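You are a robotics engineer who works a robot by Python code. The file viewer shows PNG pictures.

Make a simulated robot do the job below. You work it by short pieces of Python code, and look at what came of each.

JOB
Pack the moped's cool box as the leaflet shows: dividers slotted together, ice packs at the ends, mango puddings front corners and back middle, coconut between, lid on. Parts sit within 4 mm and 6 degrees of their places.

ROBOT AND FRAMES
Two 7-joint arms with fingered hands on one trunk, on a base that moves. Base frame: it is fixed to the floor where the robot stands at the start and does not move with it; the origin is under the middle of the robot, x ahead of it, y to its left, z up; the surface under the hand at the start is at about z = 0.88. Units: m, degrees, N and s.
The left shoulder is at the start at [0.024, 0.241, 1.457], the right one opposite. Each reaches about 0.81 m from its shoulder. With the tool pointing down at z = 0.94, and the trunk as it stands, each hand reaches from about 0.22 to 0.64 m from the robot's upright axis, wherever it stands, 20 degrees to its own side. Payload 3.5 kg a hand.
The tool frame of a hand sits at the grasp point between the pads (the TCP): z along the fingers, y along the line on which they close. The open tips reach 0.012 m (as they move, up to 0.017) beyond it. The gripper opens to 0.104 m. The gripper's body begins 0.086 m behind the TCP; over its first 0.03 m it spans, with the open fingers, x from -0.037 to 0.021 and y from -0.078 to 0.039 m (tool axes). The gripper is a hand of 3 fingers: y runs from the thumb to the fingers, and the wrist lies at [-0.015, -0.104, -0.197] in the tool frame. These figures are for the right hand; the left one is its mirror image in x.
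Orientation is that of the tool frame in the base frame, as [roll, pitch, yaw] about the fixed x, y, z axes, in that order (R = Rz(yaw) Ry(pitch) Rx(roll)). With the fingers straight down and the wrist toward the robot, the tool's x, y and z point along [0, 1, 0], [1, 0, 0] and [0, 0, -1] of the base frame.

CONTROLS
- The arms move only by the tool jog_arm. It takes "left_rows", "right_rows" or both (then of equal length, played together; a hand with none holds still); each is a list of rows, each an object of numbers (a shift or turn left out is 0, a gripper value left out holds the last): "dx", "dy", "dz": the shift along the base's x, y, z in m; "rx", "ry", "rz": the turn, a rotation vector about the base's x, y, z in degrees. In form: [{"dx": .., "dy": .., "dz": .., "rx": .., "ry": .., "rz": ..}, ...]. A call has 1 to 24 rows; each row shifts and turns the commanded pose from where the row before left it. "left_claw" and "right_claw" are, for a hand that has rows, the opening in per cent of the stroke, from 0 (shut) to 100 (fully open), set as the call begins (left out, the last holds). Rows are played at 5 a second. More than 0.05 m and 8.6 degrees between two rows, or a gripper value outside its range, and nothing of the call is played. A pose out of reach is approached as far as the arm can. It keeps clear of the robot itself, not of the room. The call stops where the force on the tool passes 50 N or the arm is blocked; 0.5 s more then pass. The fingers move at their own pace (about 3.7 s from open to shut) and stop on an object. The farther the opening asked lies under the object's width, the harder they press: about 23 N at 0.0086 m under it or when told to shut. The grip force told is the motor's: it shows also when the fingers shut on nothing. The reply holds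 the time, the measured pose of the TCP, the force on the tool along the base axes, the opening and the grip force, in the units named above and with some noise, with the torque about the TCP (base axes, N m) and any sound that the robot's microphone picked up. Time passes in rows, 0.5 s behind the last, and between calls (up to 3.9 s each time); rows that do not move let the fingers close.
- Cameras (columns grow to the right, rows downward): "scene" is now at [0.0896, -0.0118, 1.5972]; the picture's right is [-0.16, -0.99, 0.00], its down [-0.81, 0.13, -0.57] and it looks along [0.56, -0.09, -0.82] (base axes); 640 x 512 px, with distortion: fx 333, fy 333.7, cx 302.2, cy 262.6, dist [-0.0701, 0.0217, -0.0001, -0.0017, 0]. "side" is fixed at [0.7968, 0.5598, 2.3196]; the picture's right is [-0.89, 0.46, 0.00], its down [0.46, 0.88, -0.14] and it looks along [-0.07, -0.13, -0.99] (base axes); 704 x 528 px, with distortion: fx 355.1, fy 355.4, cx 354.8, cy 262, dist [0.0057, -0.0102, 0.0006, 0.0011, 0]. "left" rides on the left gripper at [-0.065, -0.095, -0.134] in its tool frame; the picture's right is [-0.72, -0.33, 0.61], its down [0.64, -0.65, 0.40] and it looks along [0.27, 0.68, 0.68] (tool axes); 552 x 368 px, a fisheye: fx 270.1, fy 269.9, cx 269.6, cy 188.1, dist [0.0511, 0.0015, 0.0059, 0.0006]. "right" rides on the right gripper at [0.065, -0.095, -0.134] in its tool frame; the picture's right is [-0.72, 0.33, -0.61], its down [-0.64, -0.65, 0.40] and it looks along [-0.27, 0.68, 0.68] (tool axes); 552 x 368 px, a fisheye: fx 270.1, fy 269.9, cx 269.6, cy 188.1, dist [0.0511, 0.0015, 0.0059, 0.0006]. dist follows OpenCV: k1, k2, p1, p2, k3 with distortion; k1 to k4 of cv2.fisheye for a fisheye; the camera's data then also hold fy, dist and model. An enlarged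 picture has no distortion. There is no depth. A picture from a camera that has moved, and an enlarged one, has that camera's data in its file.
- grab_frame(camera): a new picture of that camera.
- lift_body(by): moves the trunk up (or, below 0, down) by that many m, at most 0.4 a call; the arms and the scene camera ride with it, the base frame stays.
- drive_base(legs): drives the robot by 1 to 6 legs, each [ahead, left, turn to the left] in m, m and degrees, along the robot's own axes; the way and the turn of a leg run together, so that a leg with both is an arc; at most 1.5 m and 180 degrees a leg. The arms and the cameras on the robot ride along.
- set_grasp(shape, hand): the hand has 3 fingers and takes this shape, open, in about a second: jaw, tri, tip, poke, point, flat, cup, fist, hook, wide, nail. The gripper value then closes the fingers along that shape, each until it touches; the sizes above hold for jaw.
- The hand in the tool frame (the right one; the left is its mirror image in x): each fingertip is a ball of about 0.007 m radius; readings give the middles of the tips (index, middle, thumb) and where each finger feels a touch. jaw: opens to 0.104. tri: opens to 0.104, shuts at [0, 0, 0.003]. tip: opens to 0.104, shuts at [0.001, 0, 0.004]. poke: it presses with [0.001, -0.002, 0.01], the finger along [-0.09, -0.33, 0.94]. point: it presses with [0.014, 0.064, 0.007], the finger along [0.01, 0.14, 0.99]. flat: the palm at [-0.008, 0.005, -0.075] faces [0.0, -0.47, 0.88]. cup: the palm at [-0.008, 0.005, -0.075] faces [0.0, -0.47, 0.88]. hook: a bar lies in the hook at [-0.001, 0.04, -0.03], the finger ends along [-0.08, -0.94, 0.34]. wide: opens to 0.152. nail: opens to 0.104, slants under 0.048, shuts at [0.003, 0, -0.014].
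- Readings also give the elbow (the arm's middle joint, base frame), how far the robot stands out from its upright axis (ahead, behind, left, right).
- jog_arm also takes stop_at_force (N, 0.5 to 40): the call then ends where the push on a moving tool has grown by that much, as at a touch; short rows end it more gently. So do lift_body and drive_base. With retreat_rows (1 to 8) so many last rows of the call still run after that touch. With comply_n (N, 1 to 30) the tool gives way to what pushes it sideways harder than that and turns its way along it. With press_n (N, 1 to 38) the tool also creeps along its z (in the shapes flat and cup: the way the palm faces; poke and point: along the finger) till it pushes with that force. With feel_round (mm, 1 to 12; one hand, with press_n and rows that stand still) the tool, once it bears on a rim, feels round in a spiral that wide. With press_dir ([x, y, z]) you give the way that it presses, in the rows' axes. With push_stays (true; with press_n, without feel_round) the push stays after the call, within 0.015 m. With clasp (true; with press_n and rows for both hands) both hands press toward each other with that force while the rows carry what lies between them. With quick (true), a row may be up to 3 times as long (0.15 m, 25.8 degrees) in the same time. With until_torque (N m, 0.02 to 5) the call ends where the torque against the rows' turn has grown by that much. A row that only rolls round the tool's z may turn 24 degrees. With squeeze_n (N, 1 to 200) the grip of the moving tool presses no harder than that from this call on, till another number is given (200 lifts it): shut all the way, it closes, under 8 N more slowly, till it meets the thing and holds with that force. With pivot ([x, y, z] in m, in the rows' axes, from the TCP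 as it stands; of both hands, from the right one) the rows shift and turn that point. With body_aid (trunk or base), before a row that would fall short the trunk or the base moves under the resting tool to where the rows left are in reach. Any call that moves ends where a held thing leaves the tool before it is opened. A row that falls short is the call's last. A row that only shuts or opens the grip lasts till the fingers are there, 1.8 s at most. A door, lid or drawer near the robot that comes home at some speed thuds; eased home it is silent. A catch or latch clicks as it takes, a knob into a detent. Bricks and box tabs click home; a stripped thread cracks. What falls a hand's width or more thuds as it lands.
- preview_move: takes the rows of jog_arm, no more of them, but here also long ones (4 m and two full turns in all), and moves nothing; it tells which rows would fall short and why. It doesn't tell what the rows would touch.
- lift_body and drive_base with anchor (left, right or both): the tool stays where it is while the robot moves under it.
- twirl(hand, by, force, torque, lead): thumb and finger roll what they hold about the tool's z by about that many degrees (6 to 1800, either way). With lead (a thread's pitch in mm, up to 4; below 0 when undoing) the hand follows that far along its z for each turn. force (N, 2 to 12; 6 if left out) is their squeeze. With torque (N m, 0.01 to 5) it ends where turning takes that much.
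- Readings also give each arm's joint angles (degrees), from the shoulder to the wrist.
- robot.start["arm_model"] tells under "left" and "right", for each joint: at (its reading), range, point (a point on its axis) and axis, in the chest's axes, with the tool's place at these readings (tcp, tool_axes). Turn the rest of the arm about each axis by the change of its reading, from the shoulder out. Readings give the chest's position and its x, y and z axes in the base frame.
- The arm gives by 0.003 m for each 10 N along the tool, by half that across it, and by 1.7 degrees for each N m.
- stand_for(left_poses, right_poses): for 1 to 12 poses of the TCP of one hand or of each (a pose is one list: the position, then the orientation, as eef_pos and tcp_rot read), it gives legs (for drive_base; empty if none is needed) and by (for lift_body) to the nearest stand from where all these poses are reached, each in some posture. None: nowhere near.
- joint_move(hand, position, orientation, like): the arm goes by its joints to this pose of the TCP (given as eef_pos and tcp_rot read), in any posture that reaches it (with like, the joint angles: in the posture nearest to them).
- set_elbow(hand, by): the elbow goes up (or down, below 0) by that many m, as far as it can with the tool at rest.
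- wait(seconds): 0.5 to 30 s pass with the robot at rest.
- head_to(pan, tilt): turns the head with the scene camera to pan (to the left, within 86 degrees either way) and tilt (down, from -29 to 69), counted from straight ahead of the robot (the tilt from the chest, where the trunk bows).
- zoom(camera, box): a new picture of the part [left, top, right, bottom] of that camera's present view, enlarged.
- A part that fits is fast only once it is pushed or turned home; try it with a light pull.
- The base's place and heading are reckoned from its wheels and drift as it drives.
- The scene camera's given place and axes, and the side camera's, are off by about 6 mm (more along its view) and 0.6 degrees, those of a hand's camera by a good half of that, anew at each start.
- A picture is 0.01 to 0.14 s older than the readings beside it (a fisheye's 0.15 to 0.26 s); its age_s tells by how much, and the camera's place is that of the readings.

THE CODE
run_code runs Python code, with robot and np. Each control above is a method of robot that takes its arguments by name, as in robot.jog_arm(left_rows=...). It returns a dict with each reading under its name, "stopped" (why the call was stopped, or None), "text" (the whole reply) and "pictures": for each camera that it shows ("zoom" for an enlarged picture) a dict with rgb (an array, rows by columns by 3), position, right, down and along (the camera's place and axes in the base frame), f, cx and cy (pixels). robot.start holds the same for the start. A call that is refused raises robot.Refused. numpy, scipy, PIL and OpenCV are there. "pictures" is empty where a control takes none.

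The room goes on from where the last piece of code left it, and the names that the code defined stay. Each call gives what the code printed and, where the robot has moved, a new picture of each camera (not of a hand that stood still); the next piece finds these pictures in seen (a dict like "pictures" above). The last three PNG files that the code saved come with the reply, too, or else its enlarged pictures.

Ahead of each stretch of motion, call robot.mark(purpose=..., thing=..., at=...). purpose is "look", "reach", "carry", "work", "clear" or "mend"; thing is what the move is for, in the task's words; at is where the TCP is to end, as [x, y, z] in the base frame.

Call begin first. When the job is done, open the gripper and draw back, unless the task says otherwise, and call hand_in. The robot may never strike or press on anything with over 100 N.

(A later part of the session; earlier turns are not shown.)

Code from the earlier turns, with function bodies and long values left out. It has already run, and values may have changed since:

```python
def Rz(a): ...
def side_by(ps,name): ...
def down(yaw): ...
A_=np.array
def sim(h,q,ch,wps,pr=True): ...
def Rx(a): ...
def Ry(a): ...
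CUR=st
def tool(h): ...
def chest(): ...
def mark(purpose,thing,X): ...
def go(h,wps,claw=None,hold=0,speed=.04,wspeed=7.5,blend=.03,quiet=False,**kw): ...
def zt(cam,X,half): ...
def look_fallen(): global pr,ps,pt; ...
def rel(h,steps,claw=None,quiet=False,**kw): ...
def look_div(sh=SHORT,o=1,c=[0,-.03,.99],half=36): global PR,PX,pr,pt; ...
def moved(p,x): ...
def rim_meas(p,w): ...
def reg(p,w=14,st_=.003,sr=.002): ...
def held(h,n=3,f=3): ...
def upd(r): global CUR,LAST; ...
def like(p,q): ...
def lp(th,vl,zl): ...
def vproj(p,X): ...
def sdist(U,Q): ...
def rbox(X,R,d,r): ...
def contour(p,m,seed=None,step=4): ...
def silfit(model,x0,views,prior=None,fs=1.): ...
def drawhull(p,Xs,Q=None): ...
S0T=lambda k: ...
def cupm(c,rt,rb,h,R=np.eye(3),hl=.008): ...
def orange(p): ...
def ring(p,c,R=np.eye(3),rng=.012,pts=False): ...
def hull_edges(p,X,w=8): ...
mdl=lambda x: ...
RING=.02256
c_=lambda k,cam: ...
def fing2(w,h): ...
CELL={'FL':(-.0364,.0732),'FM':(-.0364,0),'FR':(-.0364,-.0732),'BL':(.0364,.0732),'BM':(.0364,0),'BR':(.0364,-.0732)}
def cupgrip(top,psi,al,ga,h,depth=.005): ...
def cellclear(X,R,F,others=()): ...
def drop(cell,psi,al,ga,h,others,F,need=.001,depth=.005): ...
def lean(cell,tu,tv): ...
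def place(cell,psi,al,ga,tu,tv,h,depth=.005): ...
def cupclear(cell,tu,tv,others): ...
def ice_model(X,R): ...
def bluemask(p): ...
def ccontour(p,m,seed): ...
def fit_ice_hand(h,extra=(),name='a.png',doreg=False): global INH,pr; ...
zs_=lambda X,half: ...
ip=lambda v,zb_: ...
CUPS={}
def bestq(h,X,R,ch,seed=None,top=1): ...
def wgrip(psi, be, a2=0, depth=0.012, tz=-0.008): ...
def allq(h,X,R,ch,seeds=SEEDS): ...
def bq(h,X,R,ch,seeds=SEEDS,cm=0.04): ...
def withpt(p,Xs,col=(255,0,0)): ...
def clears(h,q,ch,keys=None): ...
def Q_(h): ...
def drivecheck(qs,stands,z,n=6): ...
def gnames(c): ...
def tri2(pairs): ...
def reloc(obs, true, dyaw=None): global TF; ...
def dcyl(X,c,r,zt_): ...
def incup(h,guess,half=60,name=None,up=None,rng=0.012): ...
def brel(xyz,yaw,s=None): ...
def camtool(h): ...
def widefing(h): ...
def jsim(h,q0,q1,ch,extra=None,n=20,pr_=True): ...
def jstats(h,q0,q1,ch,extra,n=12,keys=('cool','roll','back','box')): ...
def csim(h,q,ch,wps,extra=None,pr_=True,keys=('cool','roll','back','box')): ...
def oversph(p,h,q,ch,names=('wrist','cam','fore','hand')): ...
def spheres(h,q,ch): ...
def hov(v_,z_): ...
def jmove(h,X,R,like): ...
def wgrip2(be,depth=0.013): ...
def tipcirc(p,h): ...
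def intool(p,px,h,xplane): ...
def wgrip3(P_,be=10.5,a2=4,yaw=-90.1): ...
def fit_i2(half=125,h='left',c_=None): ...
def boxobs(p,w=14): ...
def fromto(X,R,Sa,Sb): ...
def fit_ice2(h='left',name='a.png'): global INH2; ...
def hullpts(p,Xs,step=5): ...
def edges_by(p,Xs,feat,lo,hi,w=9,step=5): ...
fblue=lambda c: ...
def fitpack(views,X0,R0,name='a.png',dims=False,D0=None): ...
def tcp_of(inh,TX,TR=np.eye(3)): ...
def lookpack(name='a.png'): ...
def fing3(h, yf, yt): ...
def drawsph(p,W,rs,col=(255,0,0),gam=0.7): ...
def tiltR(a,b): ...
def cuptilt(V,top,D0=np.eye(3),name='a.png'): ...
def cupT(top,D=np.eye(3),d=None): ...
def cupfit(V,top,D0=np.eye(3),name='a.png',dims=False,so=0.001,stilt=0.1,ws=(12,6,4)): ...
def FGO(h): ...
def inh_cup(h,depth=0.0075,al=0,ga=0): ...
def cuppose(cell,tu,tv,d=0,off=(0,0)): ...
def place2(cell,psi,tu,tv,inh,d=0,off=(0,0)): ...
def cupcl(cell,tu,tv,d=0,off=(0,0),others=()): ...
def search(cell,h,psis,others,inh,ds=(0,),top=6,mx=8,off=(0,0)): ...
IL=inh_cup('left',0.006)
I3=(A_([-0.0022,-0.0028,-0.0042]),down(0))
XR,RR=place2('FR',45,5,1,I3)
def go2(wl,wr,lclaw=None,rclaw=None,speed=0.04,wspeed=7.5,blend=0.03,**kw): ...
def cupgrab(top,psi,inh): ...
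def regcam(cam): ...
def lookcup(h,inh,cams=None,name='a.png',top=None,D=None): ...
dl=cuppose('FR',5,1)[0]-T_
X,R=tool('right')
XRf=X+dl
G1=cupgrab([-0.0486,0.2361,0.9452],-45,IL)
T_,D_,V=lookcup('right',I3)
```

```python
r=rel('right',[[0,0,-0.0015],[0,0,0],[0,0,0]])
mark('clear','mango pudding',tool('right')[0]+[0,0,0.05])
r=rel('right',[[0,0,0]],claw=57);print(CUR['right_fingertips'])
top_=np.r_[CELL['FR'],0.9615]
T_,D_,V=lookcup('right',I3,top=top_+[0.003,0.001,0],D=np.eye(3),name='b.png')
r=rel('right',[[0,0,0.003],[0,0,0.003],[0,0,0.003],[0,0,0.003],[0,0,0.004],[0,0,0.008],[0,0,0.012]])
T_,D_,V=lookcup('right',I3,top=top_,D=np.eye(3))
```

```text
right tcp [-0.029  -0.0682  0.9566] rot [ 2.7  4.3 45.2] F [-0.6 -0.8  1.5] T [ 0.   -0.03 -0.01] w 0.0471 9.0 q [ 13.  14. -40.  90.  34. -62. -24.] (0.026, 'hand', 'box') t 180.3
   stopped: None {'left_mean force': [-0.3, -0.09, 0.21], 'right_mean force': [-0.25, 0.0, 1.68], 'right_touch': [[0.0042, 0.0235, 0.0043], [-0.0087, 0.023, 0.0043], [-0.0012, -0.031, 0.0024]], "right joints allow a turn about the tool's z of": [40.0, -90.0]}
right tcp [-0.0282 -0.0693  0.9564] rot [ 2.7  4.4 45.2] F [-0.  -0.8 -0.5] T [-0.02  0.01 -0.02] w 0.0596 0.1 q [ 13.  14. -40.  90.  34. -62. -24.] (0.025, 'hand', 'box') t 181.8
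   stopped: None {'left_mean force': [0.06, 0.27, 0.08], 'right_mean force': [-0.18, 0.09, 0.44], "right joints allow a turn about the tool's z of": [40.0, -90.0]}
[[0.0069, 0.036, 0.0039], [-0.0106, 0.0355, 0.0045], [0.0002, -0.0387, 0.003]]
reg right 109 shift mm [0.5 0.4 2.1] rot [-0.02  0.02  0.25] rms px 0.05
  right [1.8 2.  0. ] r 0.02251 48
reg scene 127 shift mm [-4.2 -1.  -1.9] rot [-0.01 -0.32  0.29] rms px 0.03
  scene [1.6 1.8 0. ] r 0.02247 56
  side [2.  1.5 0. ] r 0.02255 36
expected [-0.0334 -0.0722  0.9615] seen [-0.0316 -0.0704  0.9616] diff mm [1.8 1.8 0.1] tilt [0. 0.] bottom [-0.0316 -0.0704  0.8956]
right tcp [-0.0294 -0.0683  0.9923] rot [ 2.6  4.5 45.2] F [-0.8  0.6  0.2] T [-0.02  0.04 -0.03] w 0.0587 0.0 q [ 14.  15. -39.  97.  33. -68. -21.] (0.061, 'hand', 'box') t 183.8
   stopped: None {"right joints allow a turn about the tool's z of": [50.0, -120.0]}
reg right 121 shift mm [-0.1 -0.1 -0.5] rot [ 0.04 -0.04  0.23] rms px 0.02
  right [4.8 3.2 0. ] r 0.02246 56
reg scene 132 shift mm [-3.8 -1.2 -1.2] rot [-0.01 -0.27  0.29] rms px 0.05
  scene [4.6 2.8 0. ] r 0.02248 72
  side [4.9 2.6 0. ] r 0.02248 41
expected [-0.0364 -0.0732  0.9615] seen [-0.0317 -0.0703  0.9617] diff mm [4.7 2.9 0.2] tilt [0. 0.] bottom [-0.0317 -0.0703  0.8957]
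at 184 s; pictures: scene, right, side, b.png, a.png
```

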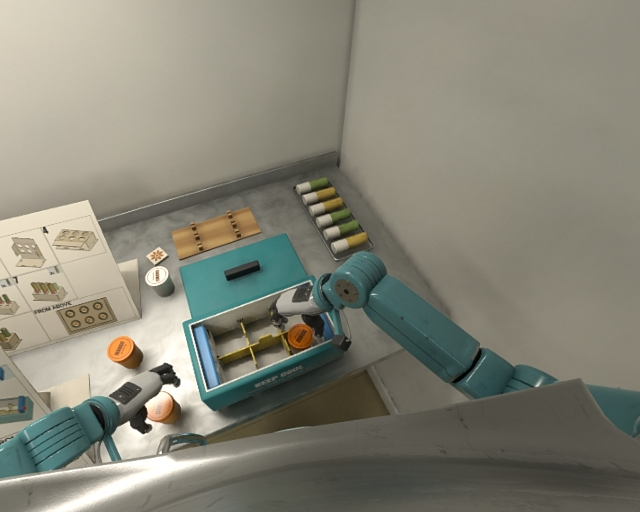

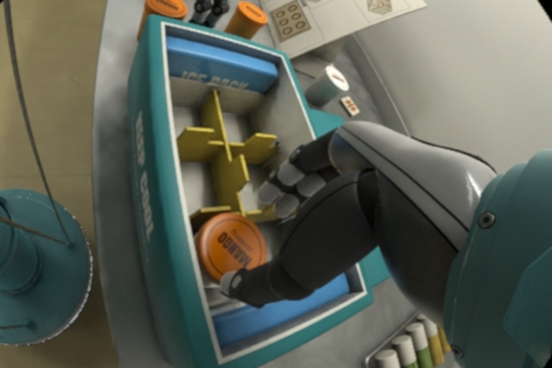

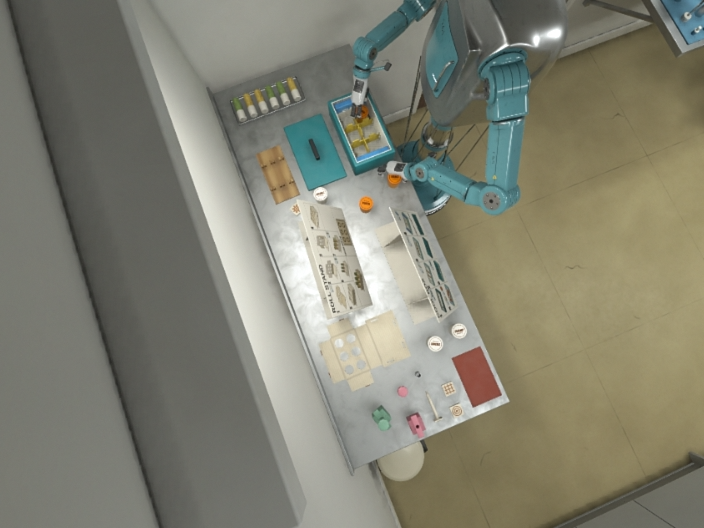

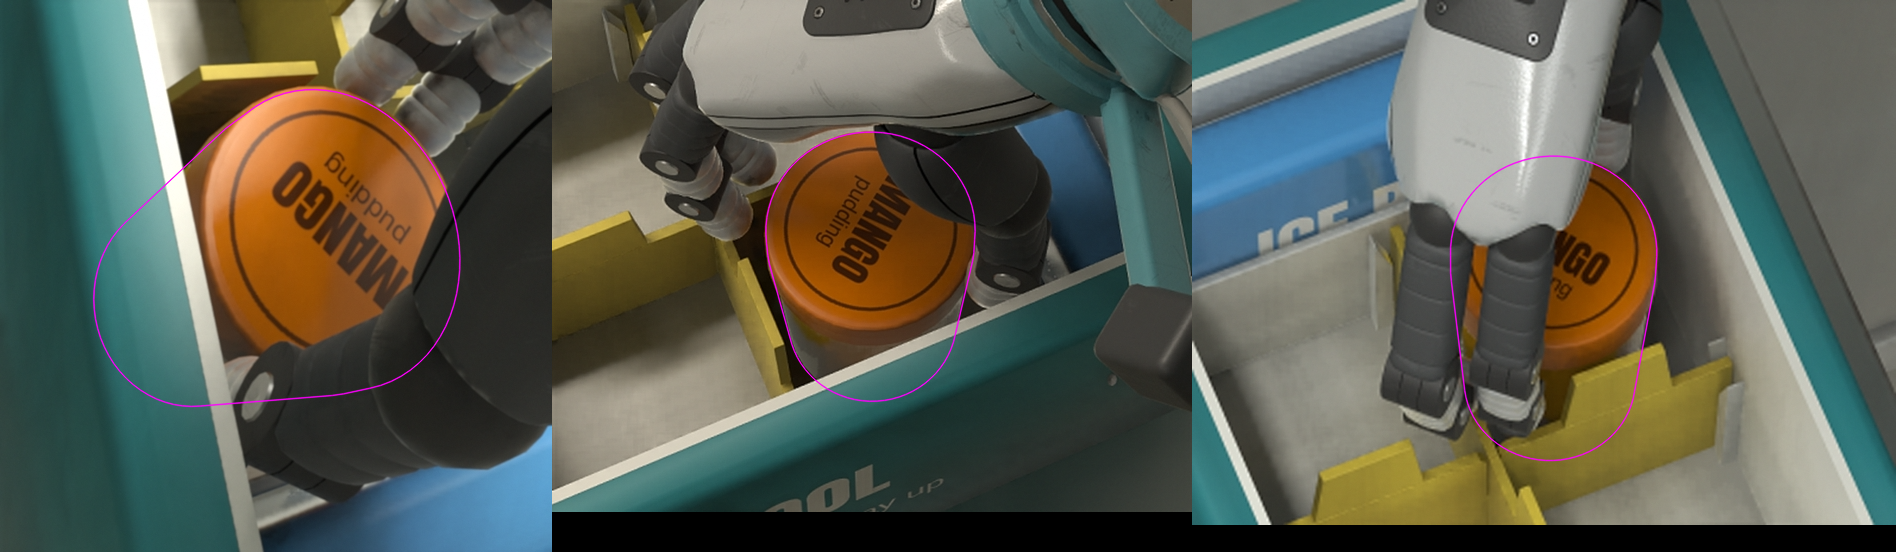

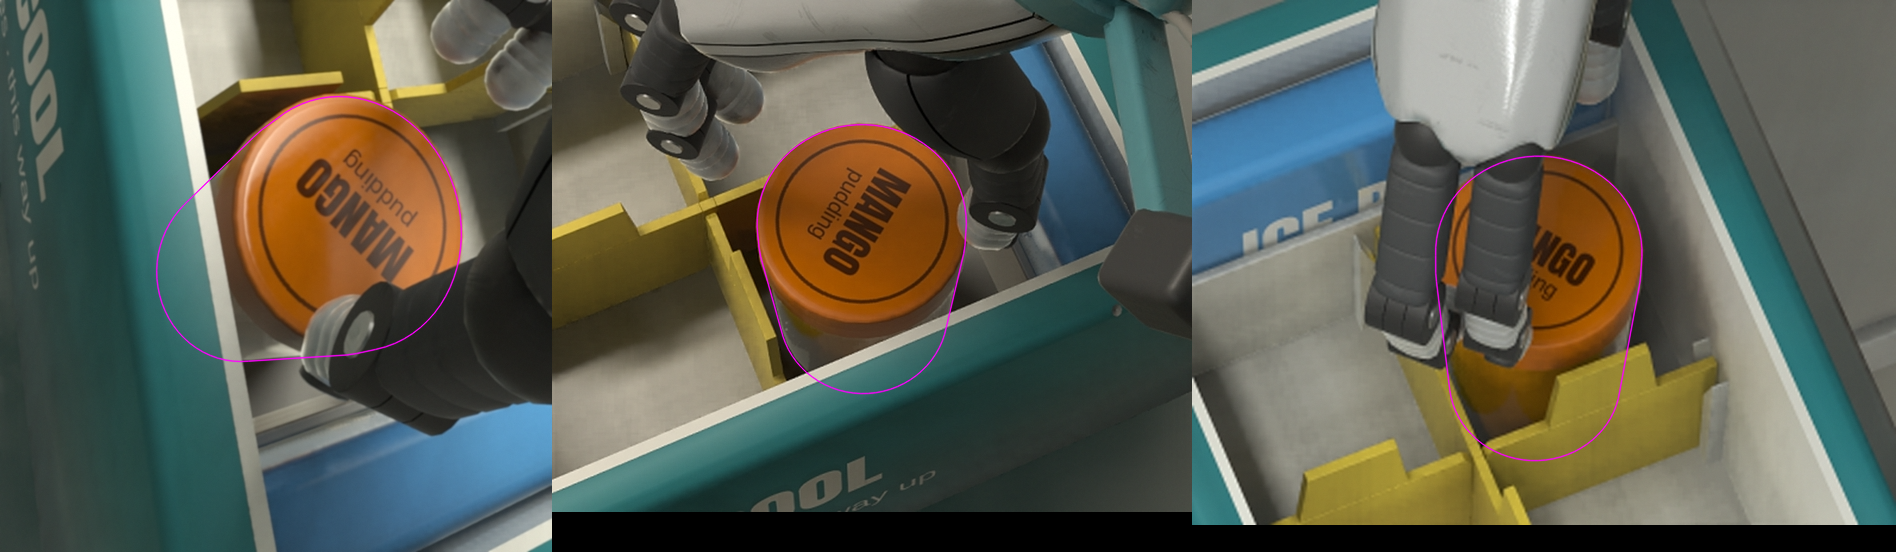

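```python
def vpush(h,top,psi,al,ga,w,depth):
    # hand pose with both fingertips touching a cup whose top centre is `top`
    F=fing2(w,h);s_=1 if h=='right' else -1;R=Rz(psi)@down(0)@Rx(al)@Ry(ga*s_)
    i0=list(F[2]).index('idx0');i1=list(F[2]).index('mid0');a_=R@F[0][i0];b_=R@F[0][i1];m_=(a_+b_)/2
    t=(a_-b_)[:2];L=np.linalg.norm(t);n_=A_([-t[1],t[0]])/L;n_*=np.sign(n_@R[:2,1])
    dist=np.sqrt(0.0347**2-(L/2)**2);return A_(top)+np.r_[n_*dist,-depth]-m_,R,F,n_
topn=A_([-0.0317,-0.0703,0.9616]);topc=np.r_[CELL['FR'],0.9616];o=[]
for ps_ in (35,40,45,50):
  for al in (8,12,16,20,25,30):
    for ga in (-8,0,8):
      for w in (0.0587,0.064):
        X1,R1,F,n_=vpush('right',topc,ps_,al,ga,w,0.007);X0,_,_,_=vpush('right',topn,ps_,al,ga,w,0.007);X0=X0+np.r_[n_*0.0025,0]
        c1=cellclear(X1,R1,F);c0=cellclear(X0,R1,F);th=A_([n.startswith('th') for n in F[2]])
        ct=(dcyl(F[0][th]@R1.T+X0,topn,0.0277,0.9616)-F[1][th]).min()
        o.append((round(min(c0[0],c1[0],ct)*1000,1),ps_,al,ga,w,c0[1:],c1[1:],round(c0[0]*1000,1),round(c1[0]*1000,1),round(ct*1000,1)))
o.sort(reverse=True)
for al in (8,12,16,20,25,30): print([k for k in o if k[2]==al][0])
def inh_cup2(h,dth,al,ga):
    # dth: depth of the thumb tip under the cup's top
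    s_=1 if h=='right' else -1;Rh=down(0)@Rx(al)@Ry(ga*s_);mid=A_([-0.0018*s_,-0.0028,0.0034])
    dep=dth+(Rh@(A_([0,-0.037,0.003])-mid))[2]
    return mid+Rh.T@A_([0,0,dep]),Rh
def search2(cell,h,psis,others,top=6,ds=(0,),als=(-4,0,4,8),gas=(-24,-18,-12,-6,0,6,12,18,24),dths=(0.004,),offs=((0,0),)):
    F=FGO(h);o=[]
    for d in ds:
     for al in als:
      for ga in gas:
       for dth in dths:
        inh=inh_cup2(h,dth+max(0,-al)*0.00113,al,ga)
        for ps_ in psis:
         for off in offs:
            c_=cellclear(*place2(cell,ps_,0,0,inh,d,off),F,others);o.append((round(c_[0]*1000,1),ps_,al,ga,d,off,c_[1:]))
    o.sort(reverse=True)
    for k in o[:top]: print(cell,h,k)
    return o
for d in (0,0.004,0.008):
    _=search2('FL','left',range(-70,-25,4),('FR',),3,(d,))
    _=search2('BM','left',range(-160,-20,4),('FR','FL'),3,(d,))
    _=search2('BL','left',range(-160,-100,4),('FR','FL','BM'),3,(d,))
    _=search2('FM','left',range(-160,-20,4),('FR','FL','BM','BL'),3,(d,))
```

```text
(np.float64(-2.8), 45, 8, 8, 0.0587, ('wallF', 'th0'), ('wallF', 'th0'), np.float64(3.6), np.float64(-2.8), np.float64(2.4))
(np.float64(-1.6), 45, 12, 8, 0.0587, ('tab-1-1', 'idx0'), ('wallF', 'th0'), np.float64(4.3), np.float64(-1.6), np.float64(4.7))
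(np.float64(-0.4), 45, 16, 8, 0.0587, ('tab-1-1', 'idx0'), ('wallF', 'th0'), np.float64(4.6), np.float64(-0.4), np.float64(8.2))
(np.float64(0.7), 45, 20, 8, 0.0587, ('tab-1-1', 'idx0'), ('tab-1-1', 'idx0'), np.float64(4.9), np.float64(0.7), np.float64(12.2))
(np.float64(1.7), 40, 25, 8, 0.0587, ('tab1-1', 'mid1'), ('wallF', 'th0'), np.float64(5.6), np.float64(1.7), np.float64(17.6))
(np.float64(5.4), 35, 30, 8, 0.0587, ('tab1-1', 'mid1'), ('wallF', 'th0'), np.float64(6.5), np.float64(5.4), np.float64(23.1))
FL left (np.float64(0.4), -46, 8, 18, 0, (0, 0), ('tab-11', 'idx0'))
FL left (np.float64(0.3), -42, 8, 18, 0, (0, 0), ('wallF', 'th0o'))
FL left (np.float64(0.2), -42, 8, 12, 0, (0, 0), ('wallF', 'th0o'))
BM left (np.float64(0.3), -132, -4, -24, 0, (0, 0), ('ltab', 'idx0'))
BM left (np.float64(0.2), -132, 0, -24, 0, (0, 0), ('ltab', 'idx0'))
BM left (np.float64(0.2), -132, -4, -18, 0, (0, 0), ('tab1-1', 'mid0'))
BL left (np.float64(0.7), -140, 8, -12, 0, (0, 0), ('cupFL', 'idx1o'))
BL left (np.float64(0.3), -140, 4, -12, 0, (0, 0), ('wallB', 'th1o'))
BL left (np.float64(0.2), -140, 8, -6, 0, (0, 0), ('wallB', 'th1o'))
FM left (np.float64(-0.1), -48, -4, 12, 0, (0, 0), ('tab-1-1', 'idx0'))
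FM left (np.float64(-0.2), -48, 0, 12, 0, (0, 0), ('tab-1-1', 'idx0'))
FM left (np.float64(-0.2), -48, -4, 18, 0, (0, 0), ('ltab', 'mid0'))
FL left (np.float64(0.7), -46, 4, 18, 0.004, (0, 0), ('tab-11', 'idx0'))
FL left (np.float64(0.6), -46, 8, 24, 0.004, (0, 0), ('tab-11', 'idx0'))
FL left (np.float64(0.6), -46, 0, 18, 0.004, (0, 0), ('iceL', 'th0o'))
BM left (np.float64(2.7), -132, -4, -18, 0.004, (0, 0), ('ltab', 'idx0'))
BM left (np.float64(2.6), -132, 0, -18, 0.004, (0, 0), ('ltab', 'idx0'))
BM left (np.float64(2.4), -128, 0, -24, 0.004, (0, 0), ('tab11', 'th0o'))
BL left (np.float64(1.6), -140, 8, -12, 0.004, (0, 0), ('wallB', 'th0o'))
BL left (np.float64(1.4), -140, 4, -18, 0.004, (0, 0), ('wallB', 'th0o'))
BL left (np.float64(0.7), -140, 0, -18, 0.004, (0, 0), ('wallB', 'th1o'))
FM left (np.float64(2.4), -52, -4, 24, 0.004, (0, 0), ('tab-1-1', 'idx0o'))
FM left (np.float64(2.0), -52, 0, 24, 0.004, (0, 0), ('tab-1-1', 'idx0o'))
FM left (np.float64(1.7), -52, -4, 18, 0.004, (0, 0), ('tab-1-1', 'idx0o'))
FL left (np.float64(1.8), -50, 0, 12, 0.008, (0, 0), ('iceL', 'th0o'))
FL left (np.float64(1.7), -46, 4, 24, 0.008, (0, 0), ('wallF', 'th0o'))
FL left (np.float64(1.6), -46, 4, 18, 0.008, (0, 0), ('wallF', 'th0o'))
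BM left (np.float64(5.2), -128, 0, -18, 0.008, (0, 0), ('tab11', 'th0o'))
BM left (np.float64(5.1), -128, 0, -24, 0.008, (0, 0), ('tab11', 'th0o'))
BM left (np.float64(4.8), -128, 0, -12, 0.008, (0, 0), ('tab1-1', 'mid0o'))
BL left (np.float64(2.5), -136, 4, -12, 0.008, (0, 0), ('iceL', 'th0o'))
BL left (np.float64(1.6), -136, 0, -12, 0.008, (0, 0), ('wallB', 'th1o'))
BL left (np.float64(1.6), -140, 8, -12, 0.008, (0, 0), ('wallB', 'th0o'))
FM left (np.float64(4.8), -56, 0, 24, 0.008, (0, 0), ('tab-1-1', 'idx0o'))
FM left (np.float64(4.3), -52, -4, 24, 0.008, (0, 0), ('wallF', 'th0o'))
FM left (np.float64(4.2), -52, 0, 24, 0.008, (0, 0), ('ltab', 'mid0'))
at 184 s; pictures: none, as the robot has not moved
```

```python
X1,R1,F,n_=vpush('right',topc,36,30,6,0.0587,0.008);X0=vpush('right',topn,36,30,6,0.0587,0.008)[0]+np.r_[n_*0.003,0]
print(X0,X1,n_,cellclear(X0,R1,F),cellclear(X1,R1,F),cellclear(X0+[0,0,0.02],R1,F))
_=sim('right',Q_('right'),chest(),[('a',X0+[0,0,0.024],R1),('b',X0,R1),('c',X1,R1)])
mark('mend','mango pudding',X1)
r=go('right',[(X0+[0,0,0.026],R1),(X0,R1,0.008)],speed=0.02,blend=0.005)
print(A_(CUR['right_fingertips'])@tool('right')[1].T+tool('right')[0])
r=go('right',[(X1,R1)],speed=0.002,hold=2)
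T_,D_,V=lookcup('right',I3,top=topc,D=np.eye(3))
```

```text
[-0.0263 -0.0658  0.9749] [-0.0335 -0.0703  0.9749] [0.8344 0.5512] (np.float64(0.004526145502717587), 'tab1-1', 'mid1') (np.float64(0.004642769981469218), 'wallF', 'th0') (np.float64(0.01850505940732431), 'tab-1-1', 'idx0')
  a [ 27.   2. -42.  80.  25. -92.  -5.] err 0.000 marg 23.0 (0.053, 'hand', 'box') elbow [-0.25 -0.21  1.21]
  b [ 26.   1. -43.  75.  24. -87.  -7.] err 0.000 marg 24.0 (0.029, 'hand', 'box') elbow [-0.25 -0.21  1.21]
  c [ 25.   3. -43.  77.  24. -88.  -6.] err 0.000 marg 26.0 (0.029, 'hand', 'box') elbow [-0.26 -0.21  1.2 ]
right tcp [-0.0248 -0.0667  0.9751] rot [ 5.9 30.  35.7] F [-0.2 -0.1  0.7] T [ 0.   -0.01  0.02] w 0.0587 0.1 q [ 29.   4. -48.  75.  29. -85.  -2.] (0.03, 'hand', 'box') t 185.9
   stopped: None {"right joints allow a turn about the tool's z of": [60.0, -50.0]}
[[-0.005  -0.0435  0.9544]
 [ 0.0038 -0.0586  0.9525]
 [-0.053  -0.0865  0.9915]]
right tcp [-0.0339 -0.0694  0.974 ] rot [ 5.9 30.  35.7] F [ 0.5  0.6 -0.5] T [0.01 0.01 0.  ] w 0.0586 0.1 q [ 28.   6. -48.  78.  29. -86.  -2.] (0.03, 'hand', 'box') t 187.8
   stopped: None {'left_mean force': [0.68, -0.13, 0.08], 'right_mean force': [0.14, 0.04, 0.07], "right joints allow a turn about the tool's z of": [60.0, -60.0]}
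reg right 116 shift mm [-0.8 -0.8  0.9] rot [ 0.26 -0.08  0.24] rms px 0.15
  right [-0.5  0.8  0. ] r 0.02243 51
reg scene 141 shift mm [-4.4 -1.5 -2. ] rot [ 0.02 -0.34  0.28] rms px 0.04
  scene [-0.7  0.7  0. ] r 0.02248 51
  side [-0.3  0.5  0. ] r 0.02253 57
expected [-0.0364 -0.0732  0.9616] seen [-0.0369 -0.0726  0.9614] diff mm [-0.5  0.6 -0.2] tilt [0. 0.] bottom [-0.0369 -0.0726  0.8954]
at 188 s; pictures: scene, right, side, a.png
```

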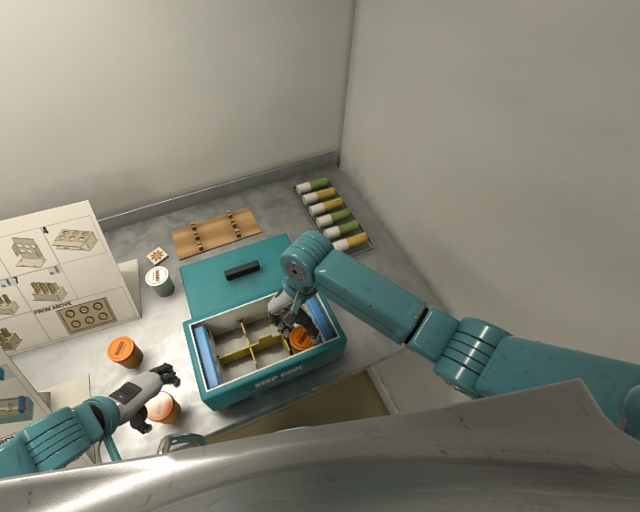

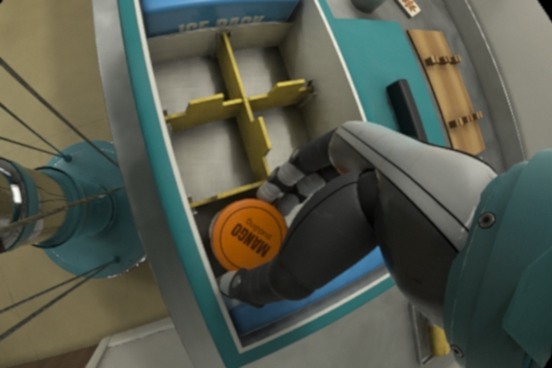

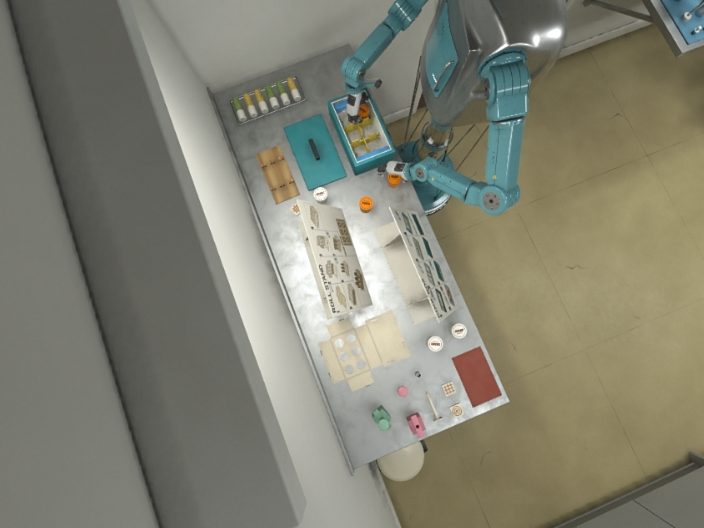

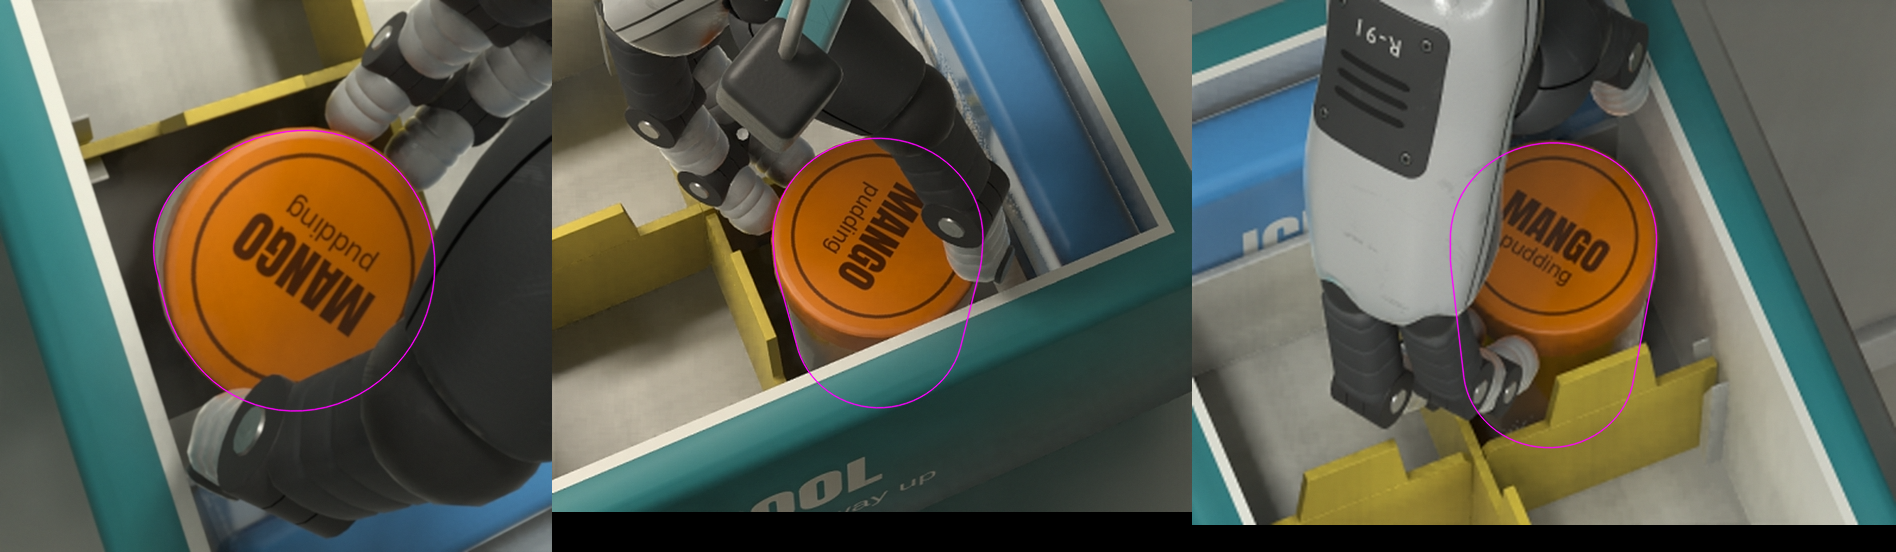

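```python
_=search2('FL','left',range(-58,-34,2),('FR',),6,(0.002,),als=(4,6,8),gas=(9,12,15,18,21),dths=(0.005,),offs=((0.0014,0),(0.0012,-0.0007),(0.001,-0.001),(0.0012,0.0007)))
_=search2('BM','left',range(-142,-116,2),('FR','FL'),6,(0.004,),als=(-3,0,3),gas=(-6,-12,-18),dths=(0.005,),offs=((0,0),(-0.001,0),(0,-0.001),(0,0.001),(0.001,0)))
_=search2('BL','left',range(-150,-126,2),('FR','FL','BM'),6,(0.002,),als=(4,6,8),gas=(-9,-12,-15,-18),dths=(0.005,),offs=((-0.0014,0),(-0.0012,-0.0007),(-0.001,-0.001),(-0.0012,0.0007)))
```

```text
FL left (np.float64(2.1), -44, 8, 15, 0.002, (0.0012, 0.0007), ('long', 'mid0o'))
FL left (np.float64(2.1), -44, 8, 12, 0.002, (0.0012, 0.0007), ('wallF', 'th0o'))
FL left (np.float64(2.0), -44, 8, 15, 0.002, (0.0014, 0), ('tab-11', 'idx0'))
FL left (np.float64(2.0), -44, 6, 15, 0.002, (0.0014, 0), ('tab-11', 'idx0'))
FL left (np.float64(2.0), -44, 6, 15, 0.002, (0.0012, 0.0007), ('iceL', 'th1o'))
FL left (np.float64(2.0), -44, 6, 12, 0.002, (0.0012, 0.0007), ('wallF', 'th1o'))
BM left (np.float64(2.3), -132, -3, -18, 0.004, (0.001, 0), ('tab1-1', 'mid0'))
BM left (np.float64(2.1), -132, 0, -18, 0.004, (0, 0), ('ltab', 'idx0'))
BM left (np.float64(2.1), -132, -3, -18, 0.004, (0, 0), ('ltab', 'idx0'))
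BM left (np.float64(2.0), -130, 0, -18, 0.004, (-0.001, 0), ('tab1-1', 'mid0'))
BM left (np.float64(2.0), -132, 0, -18, 0.004, (0.001, 0), ('tab1-1', 'mid0o'))
BM left (np.float64(1.9), -130, 0, -18, 0.004, (0, 0.001), ('tab1-1', 'mid0o'))
BL left (np.float64(1.8), -140, 4, -15, 0.002, (-0.001, -0.001), ('tab11', 'mid0'))
BL left (np.float64(1.7), -138, 8, -9, 0.002, (-0.0012, 0.0007), ('cupFL', 'idx1o'))
BL left (np.float64(1.7), -138, 6, -9, 0.002, (-0.0012, 0.0007), ('iceL', 'th0o'))
BL left (np.float64(1.7), -140, 6, -9, 0.002, (-0.0014, 0), ('wallB', 'th1o'))
BL left (np.float64(1.7), -140, 4, -12, 0.002, (-0.0014, 0), ('cupFL', 'idx1o'))
BL left (np.float64(1.6), -138, 6, -12, 0.002, (-0.0014, 0), ('tab11', 'mid0'))
at 188 s; pictures: none, as the robot has not moved
```

```python
I1=inh_cup2('left',0.005,6,13);G1=cupgrab([-0.0472,0.2356,0.9453],-44,I1)
XF,RF=place2('FL',-44,0,0,I1,0.002,(0.0013,0.0002));ch=chest()
_=sim('left',Q_('left'),ch,[('g',)+G1,('up',G1[0]+[0,-0.01,0.125],G1[1]),('h',XF+[0,0,0.105],RF),('p',XF,RF)])
X,R=tool('right');XP=A_([0.05,-0.20,1.21])
_=sim('right',Q_('right'),ch,[('up',X+[0.004,0.003,0.04],R),('park',XP,down(5))])
mark('reach','mango pudding',G1[0])
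r=go2([G1],[(X+[0.0025,0.0015,0.002],R,0.003),(X+[0.004,0.0025,0.02],R,0.008),(X+[0.008,0,0.05],R,0.02),(XP,down(5))],blend=0.004)
M1=incup('left',A_([-0.0472,0.2356,0.9453]));print(I1[0]*1000)
print(A_(CUR['left_fingertips'])@tool('left')[1].T+tool('left')[0]-M1[2])
T_,D_,V=lookcup('right',I3,cams=('scene','side'),top=topc,D=np.eye(3),name=None)
```

```text
g [ 10.  62. -63. 105.  40. -23.  26.] err 0.000 marg 35.0 (0.062, 'hand', 'box') elbow [-0.18  0.52  1.31]
  up [ 13.  76. -55. 129.  44. -36.  35.] err 0.000 marg 15.0 (0.078, 'hand', 'box') elbow [-0.17  0.56  1.38]
  h [ 24.  43. -58. 122.  33. -63.  41.] err 0.000 marg 15.0 (0.13, 'hand', 'box') elbow [-0.13  0.44  1.26]
  p [ 18.  38. -62. 103.  27. -47.  36.] err 0.000 marg 27.0 (0.025, 'hand', 'box') elbow [-0.15  0.42  1.23]
  up [ 30.   6. -47.  83.  30. -93.   0.] err 0.000 marg 22.0 (0.068, 'hand', 'box') elbow [-0.25 -0.23  1.21]
  park [ 32.  20. -25. 115.  27. -97.  17.] err 0.000 marg 18.0 (0.052, 'elbow', 'rwall') elbow [-0.26 -0.31  1.24]
left tcp [-0.0491  0.2349  0.9383] rot [-12.8   6.1 -43.9] F [ 0.6 -0.3 -0.9] T [-0.01 -0.    0.  ] w 0.0765 0.1 q [  9.  62. -62. 106.  40. -24.  26.] (0.064, 'hand', 'box') t 191.0
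   stopped: None {"left joints allow a turn about the tool's z of": [10.0, -130.0], "right joints allow a turn about the tool's z of": [40.0, -200.0]}
right tcp [ 0.0476 -0.1997  1.2113] rot [ 0.1 -0.2  5.3] F [ 0.9  0.2 -0.6] T [0. 0. 0.] w 0.0586 0.1 q [ 36.  26. -31. 116.  32. -93.  24.] (0.024, 'elbow', 'rwall') t 191.0
   stopped: None {"left joints allow a turn about the tool's z of": [10.0, -130.0], "right joints allow a turn about the tool's z of": [40.0, -200.0]}
ring [-0.0493  0.2349  0.9453] r 0.02258 49 scaled [-0.0494  0.2349  0.9454] in tool mm [-1.7 -0.9 -6.7] [-1.8 -1.  -6.8]
[-0.2952 -3.7789 -5.6752]
[[ 0.0276 -0.035  -0.0144]
 [ 0.0384 -0.0229 -0.0184]
 [-0.0332  0.0308 -0.0055]]
reg scene 160 shift mm [-4.1 -1.3 -1.8] rot [ 0.01 -0.31  0.31] rms px 0.04
  scene [-0.7  0.7  0. ] r 0.02247 72
  side [-0.3  0.5  0. ] r 0.02251 72
expected [-0.0364 -0.0732  0.9616] seen [-0.0369 -0.0727  0.9613] diff mm [-0.5  0.5 -0.3] tilt [0. 0.] bottom [-0.0369 -0.0727  0.8953]
at 191 s; pictures: scene, right, left, side, 693_zoom.png, 695_zoom.png, 697_zoom.png
```

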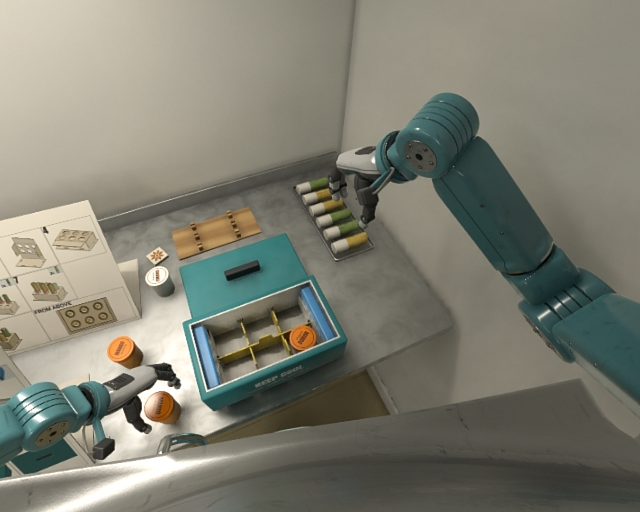

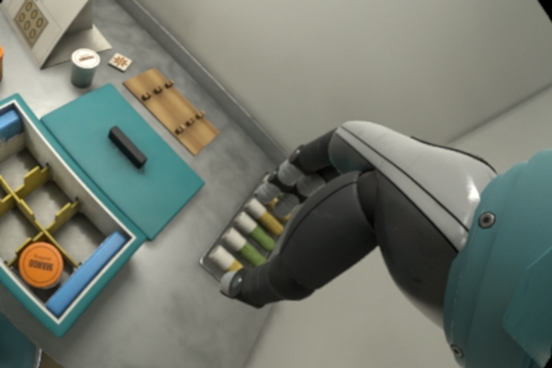

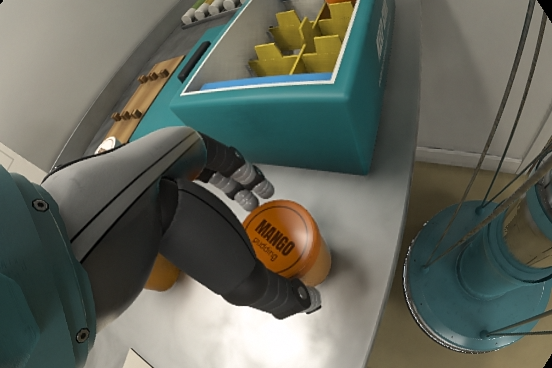

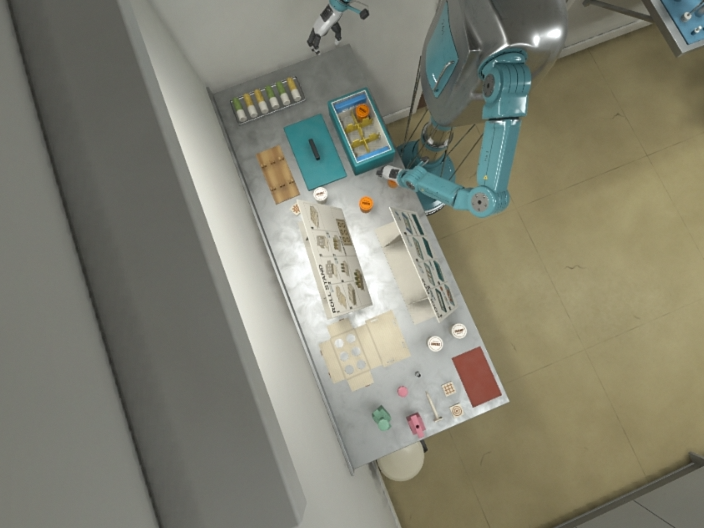

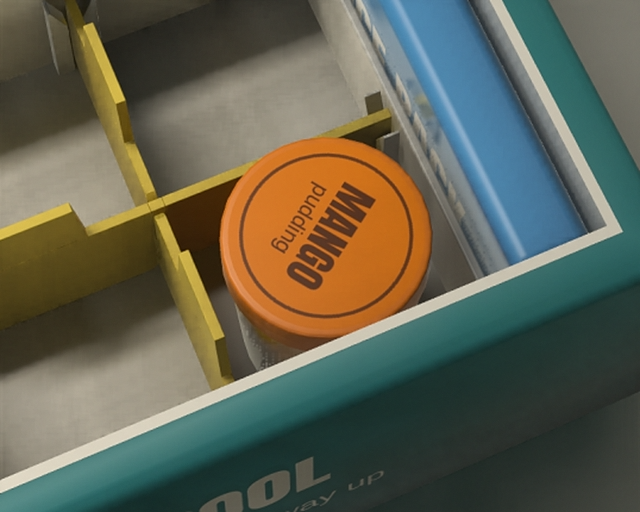

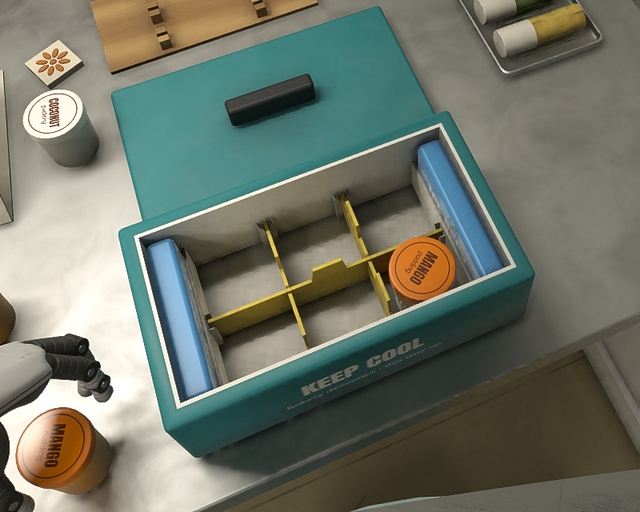

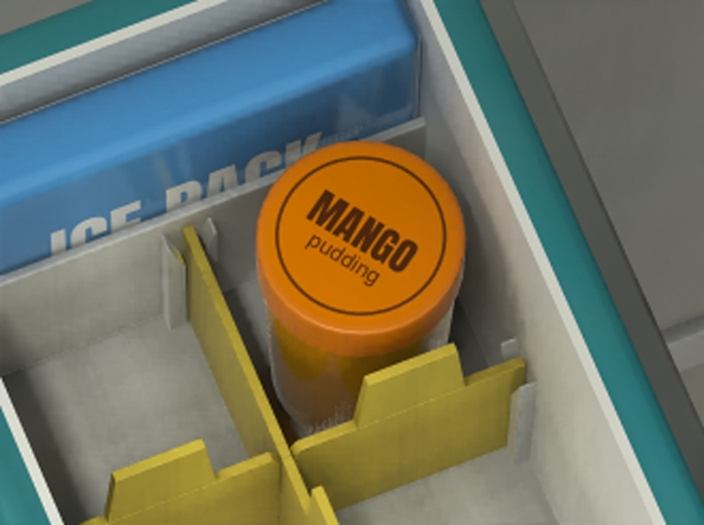

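```python
X0_,R0_=tool('left');PB0=zt('left',M1[2]-[0,0,0.02],75)
r=rel('left',[[-0.0007,-0.0007,0.0012]]+[[0,0,0]]*6,claw=0,squeeze_n=8)
print(held('left'),CUR['left_fingertips'])
PB1=zt('left',M1[2]-[0,0,0.02],75)
a_=cupfit([PB0],M1[2],name='b.png');b_=cupfit([PB1],M1[2]+R0_@[0.001,-0.002,0],name='a.png')
```

```text
left tcp [-0.0486  0.233   0.9398] rot [-12.9   6.2 -44.3] F [ 0.4  0.1 -0.6] T [ 0.01  0.   -0.02] w 0.0502 8.1 q [  9.  62. -61. 106.  39. -24.  26.] (0.063, 'hand', 'box') t 192.8
   stopped: None {'left_mean force': [-0.23, 0.1, -0.04], 'left_touch': [[-0.0054, 0.0238, 0.0038], [0.0097, 0.0238, 0.0037], [0.0007, -0.0309, 0.0023]], 'right_mean force': [0.01, 0.05, 0.15], "left joints allow a turn about the tool's z of": [10.0, -130.0]}
True [[-0.0053, 0.0282, 0.0036], [0.0108, 0.0304, 0.0041], [0.0001, -0.0359, 0.0032]]
top [-0.0498  0.2347  0.9461] bottom [-0.0493  0.2347  0.8801] tilt [-0.45 -0.02] dims [0.0277 0.024  0.066 ] off [-0. -0.  0.]
top [-0.0501  0.2369  0.9474] bottom [-0.0494  0.237   0.8814] tilt [-0.6  -0.03] dims [0.0277 0.024  0.066 ] off [ 0. -0.  0.]
at 193 s; pictures: scene, left, side, b.png, a.png
```

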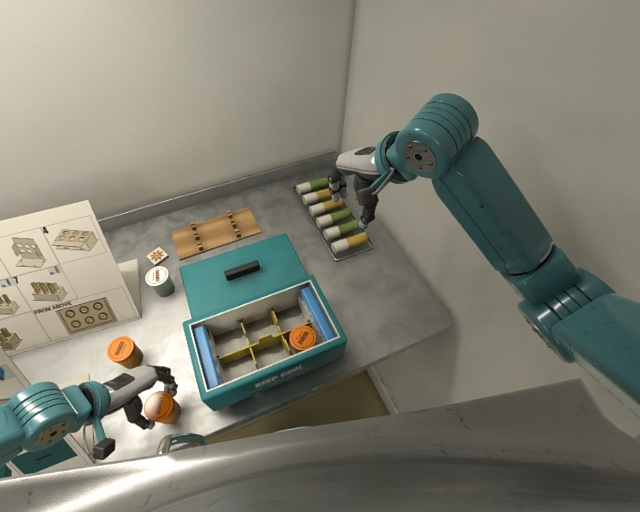

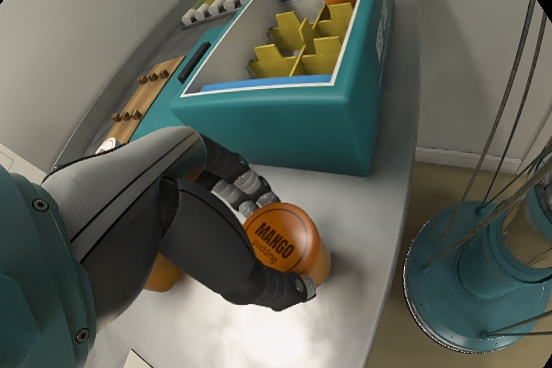

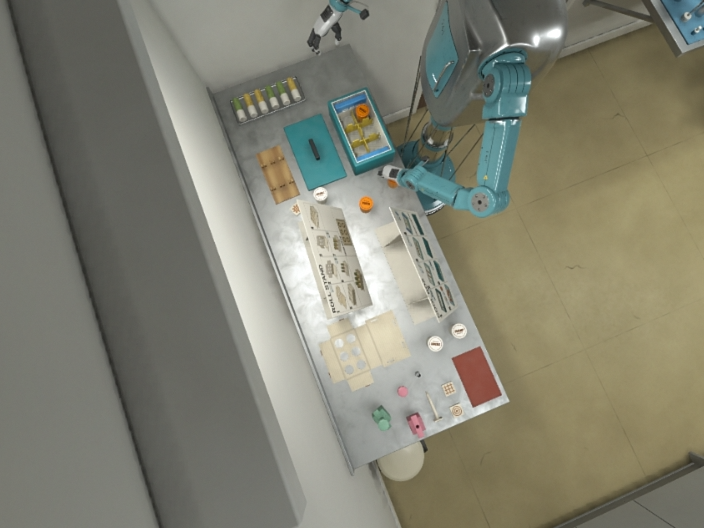

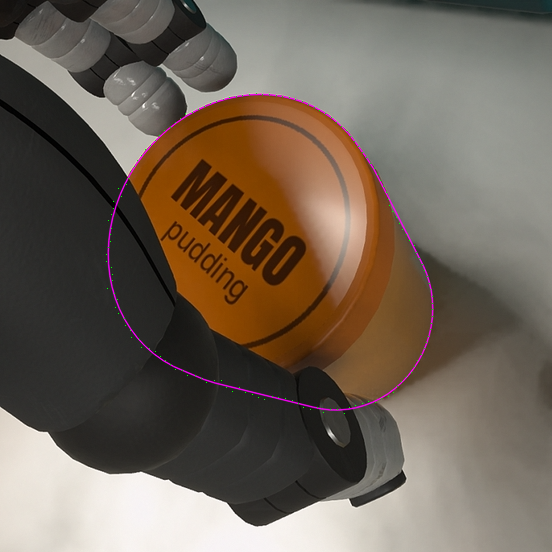

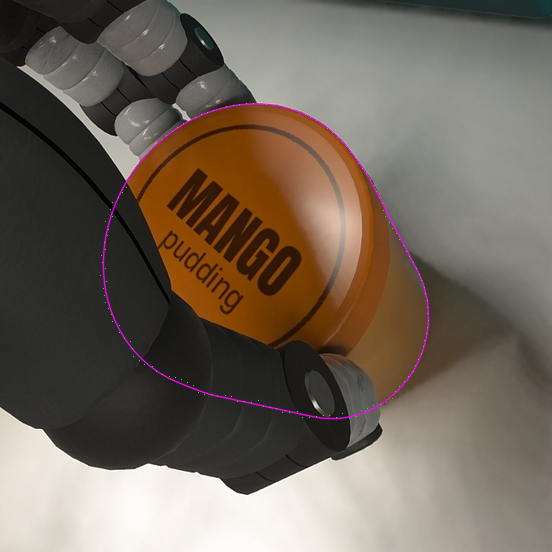

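```python
def inh_now(h,guess):
    pp,c_,c3=incup(h,A_(guess));X,R=tool(h);yy=R[:,1];ps_=np.degrees(np.arctan2(yy[1],yy[0]))
    return (R.T@((c_+c3)/2-X),Rz(-ps_)@R)
I1=inh_now('left',[-0.05,0.2365,0.9455])
XF,RF=place2('FL',-44,0,0,I1,0.0,(0.0013,0.0002));X,R=tool('left')
mark('carry','mango pudding',XF)
r=go('left',[(X+[0,0,0.02],R,0.012),(X+[0,0,0.128],R),(XF+[0,0,0.112],RF),(XF+[0,0,0.095],RF,0.012)],speed=0.03,blend=0.03)
print(held('left'))
T_,D_,V=lookcup('left',I1);_=cupfit(V[:1],T_,name=None);_=cupfit(V[1:2],T_,name=None)
```

```text
ring [-0.0489  0.2367  0.9455] r 0.02259 42 scaled [-0.049   0.2367  0.9457] in tool mm [ 1.2 -3.3 -5.8] [ 1.1 -3.4 -5.9]
left tcp [-0.0348  0.0689  1.0498] rot [-12.8   6.1 -43.7] F [-0.7  0.9 -1.1] T [-0.01  0.02  0.  ] w 0.0483 8.2 q [ 23.  42. -59. 121.  32. -62.  41.] (0.118, 'hand', 'box') t 196.1
   stopped: None {'left_touch': [[-0.0052, 0.0243, 0.0038], [0.0105, 0.024, 0.0037], [-0.0006, -0.0312, 0.0012]], "left joints allow a turn about the tool's z of": [210.0, -70.0]}
True
reg left 139 shift mm [-3.7  0.3  1.9] rot [ 0.06 -0.24  0.26] rms px 0.04
  left [-0.9 -0.2 -0. ] r 0.02284 43
reg scene 123 shift mm [-3.8 -0.7 -1.7] rot [-0.05 -0.27  0.32] rms px 0.01
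  scene [-1.7  1.3 -0. ] r 0.02249 54
  side [-3.1 -0.7 -0. ] r 0.02256 35
expected [-0.0351  0.0726  1.0556] seen [-0.0376  0.0732  1.0582] diff mm [-2.5  0.7  2.6] tilt [-0.1 -0. ] bottom [-0.0375  0.0732  0.9922]
top [-0.0387  0.0733  1.0603] bottom [-0.0383  0.0736  0.9943] tilt [-0.36 -0.25] dims [0.0277 0.024  0.066 ] off [-0.  0.  0.]
top [-0.0347  0.0737  1.0523] bottom [-0.0358  0.0743  0.9864] tilt [ 0.99 -0.54] dims [0.0277 0.024  0.066 ] off [ 0.   0.  -0.1]
at 196 s; pictures: scene, left, side, a.png
```

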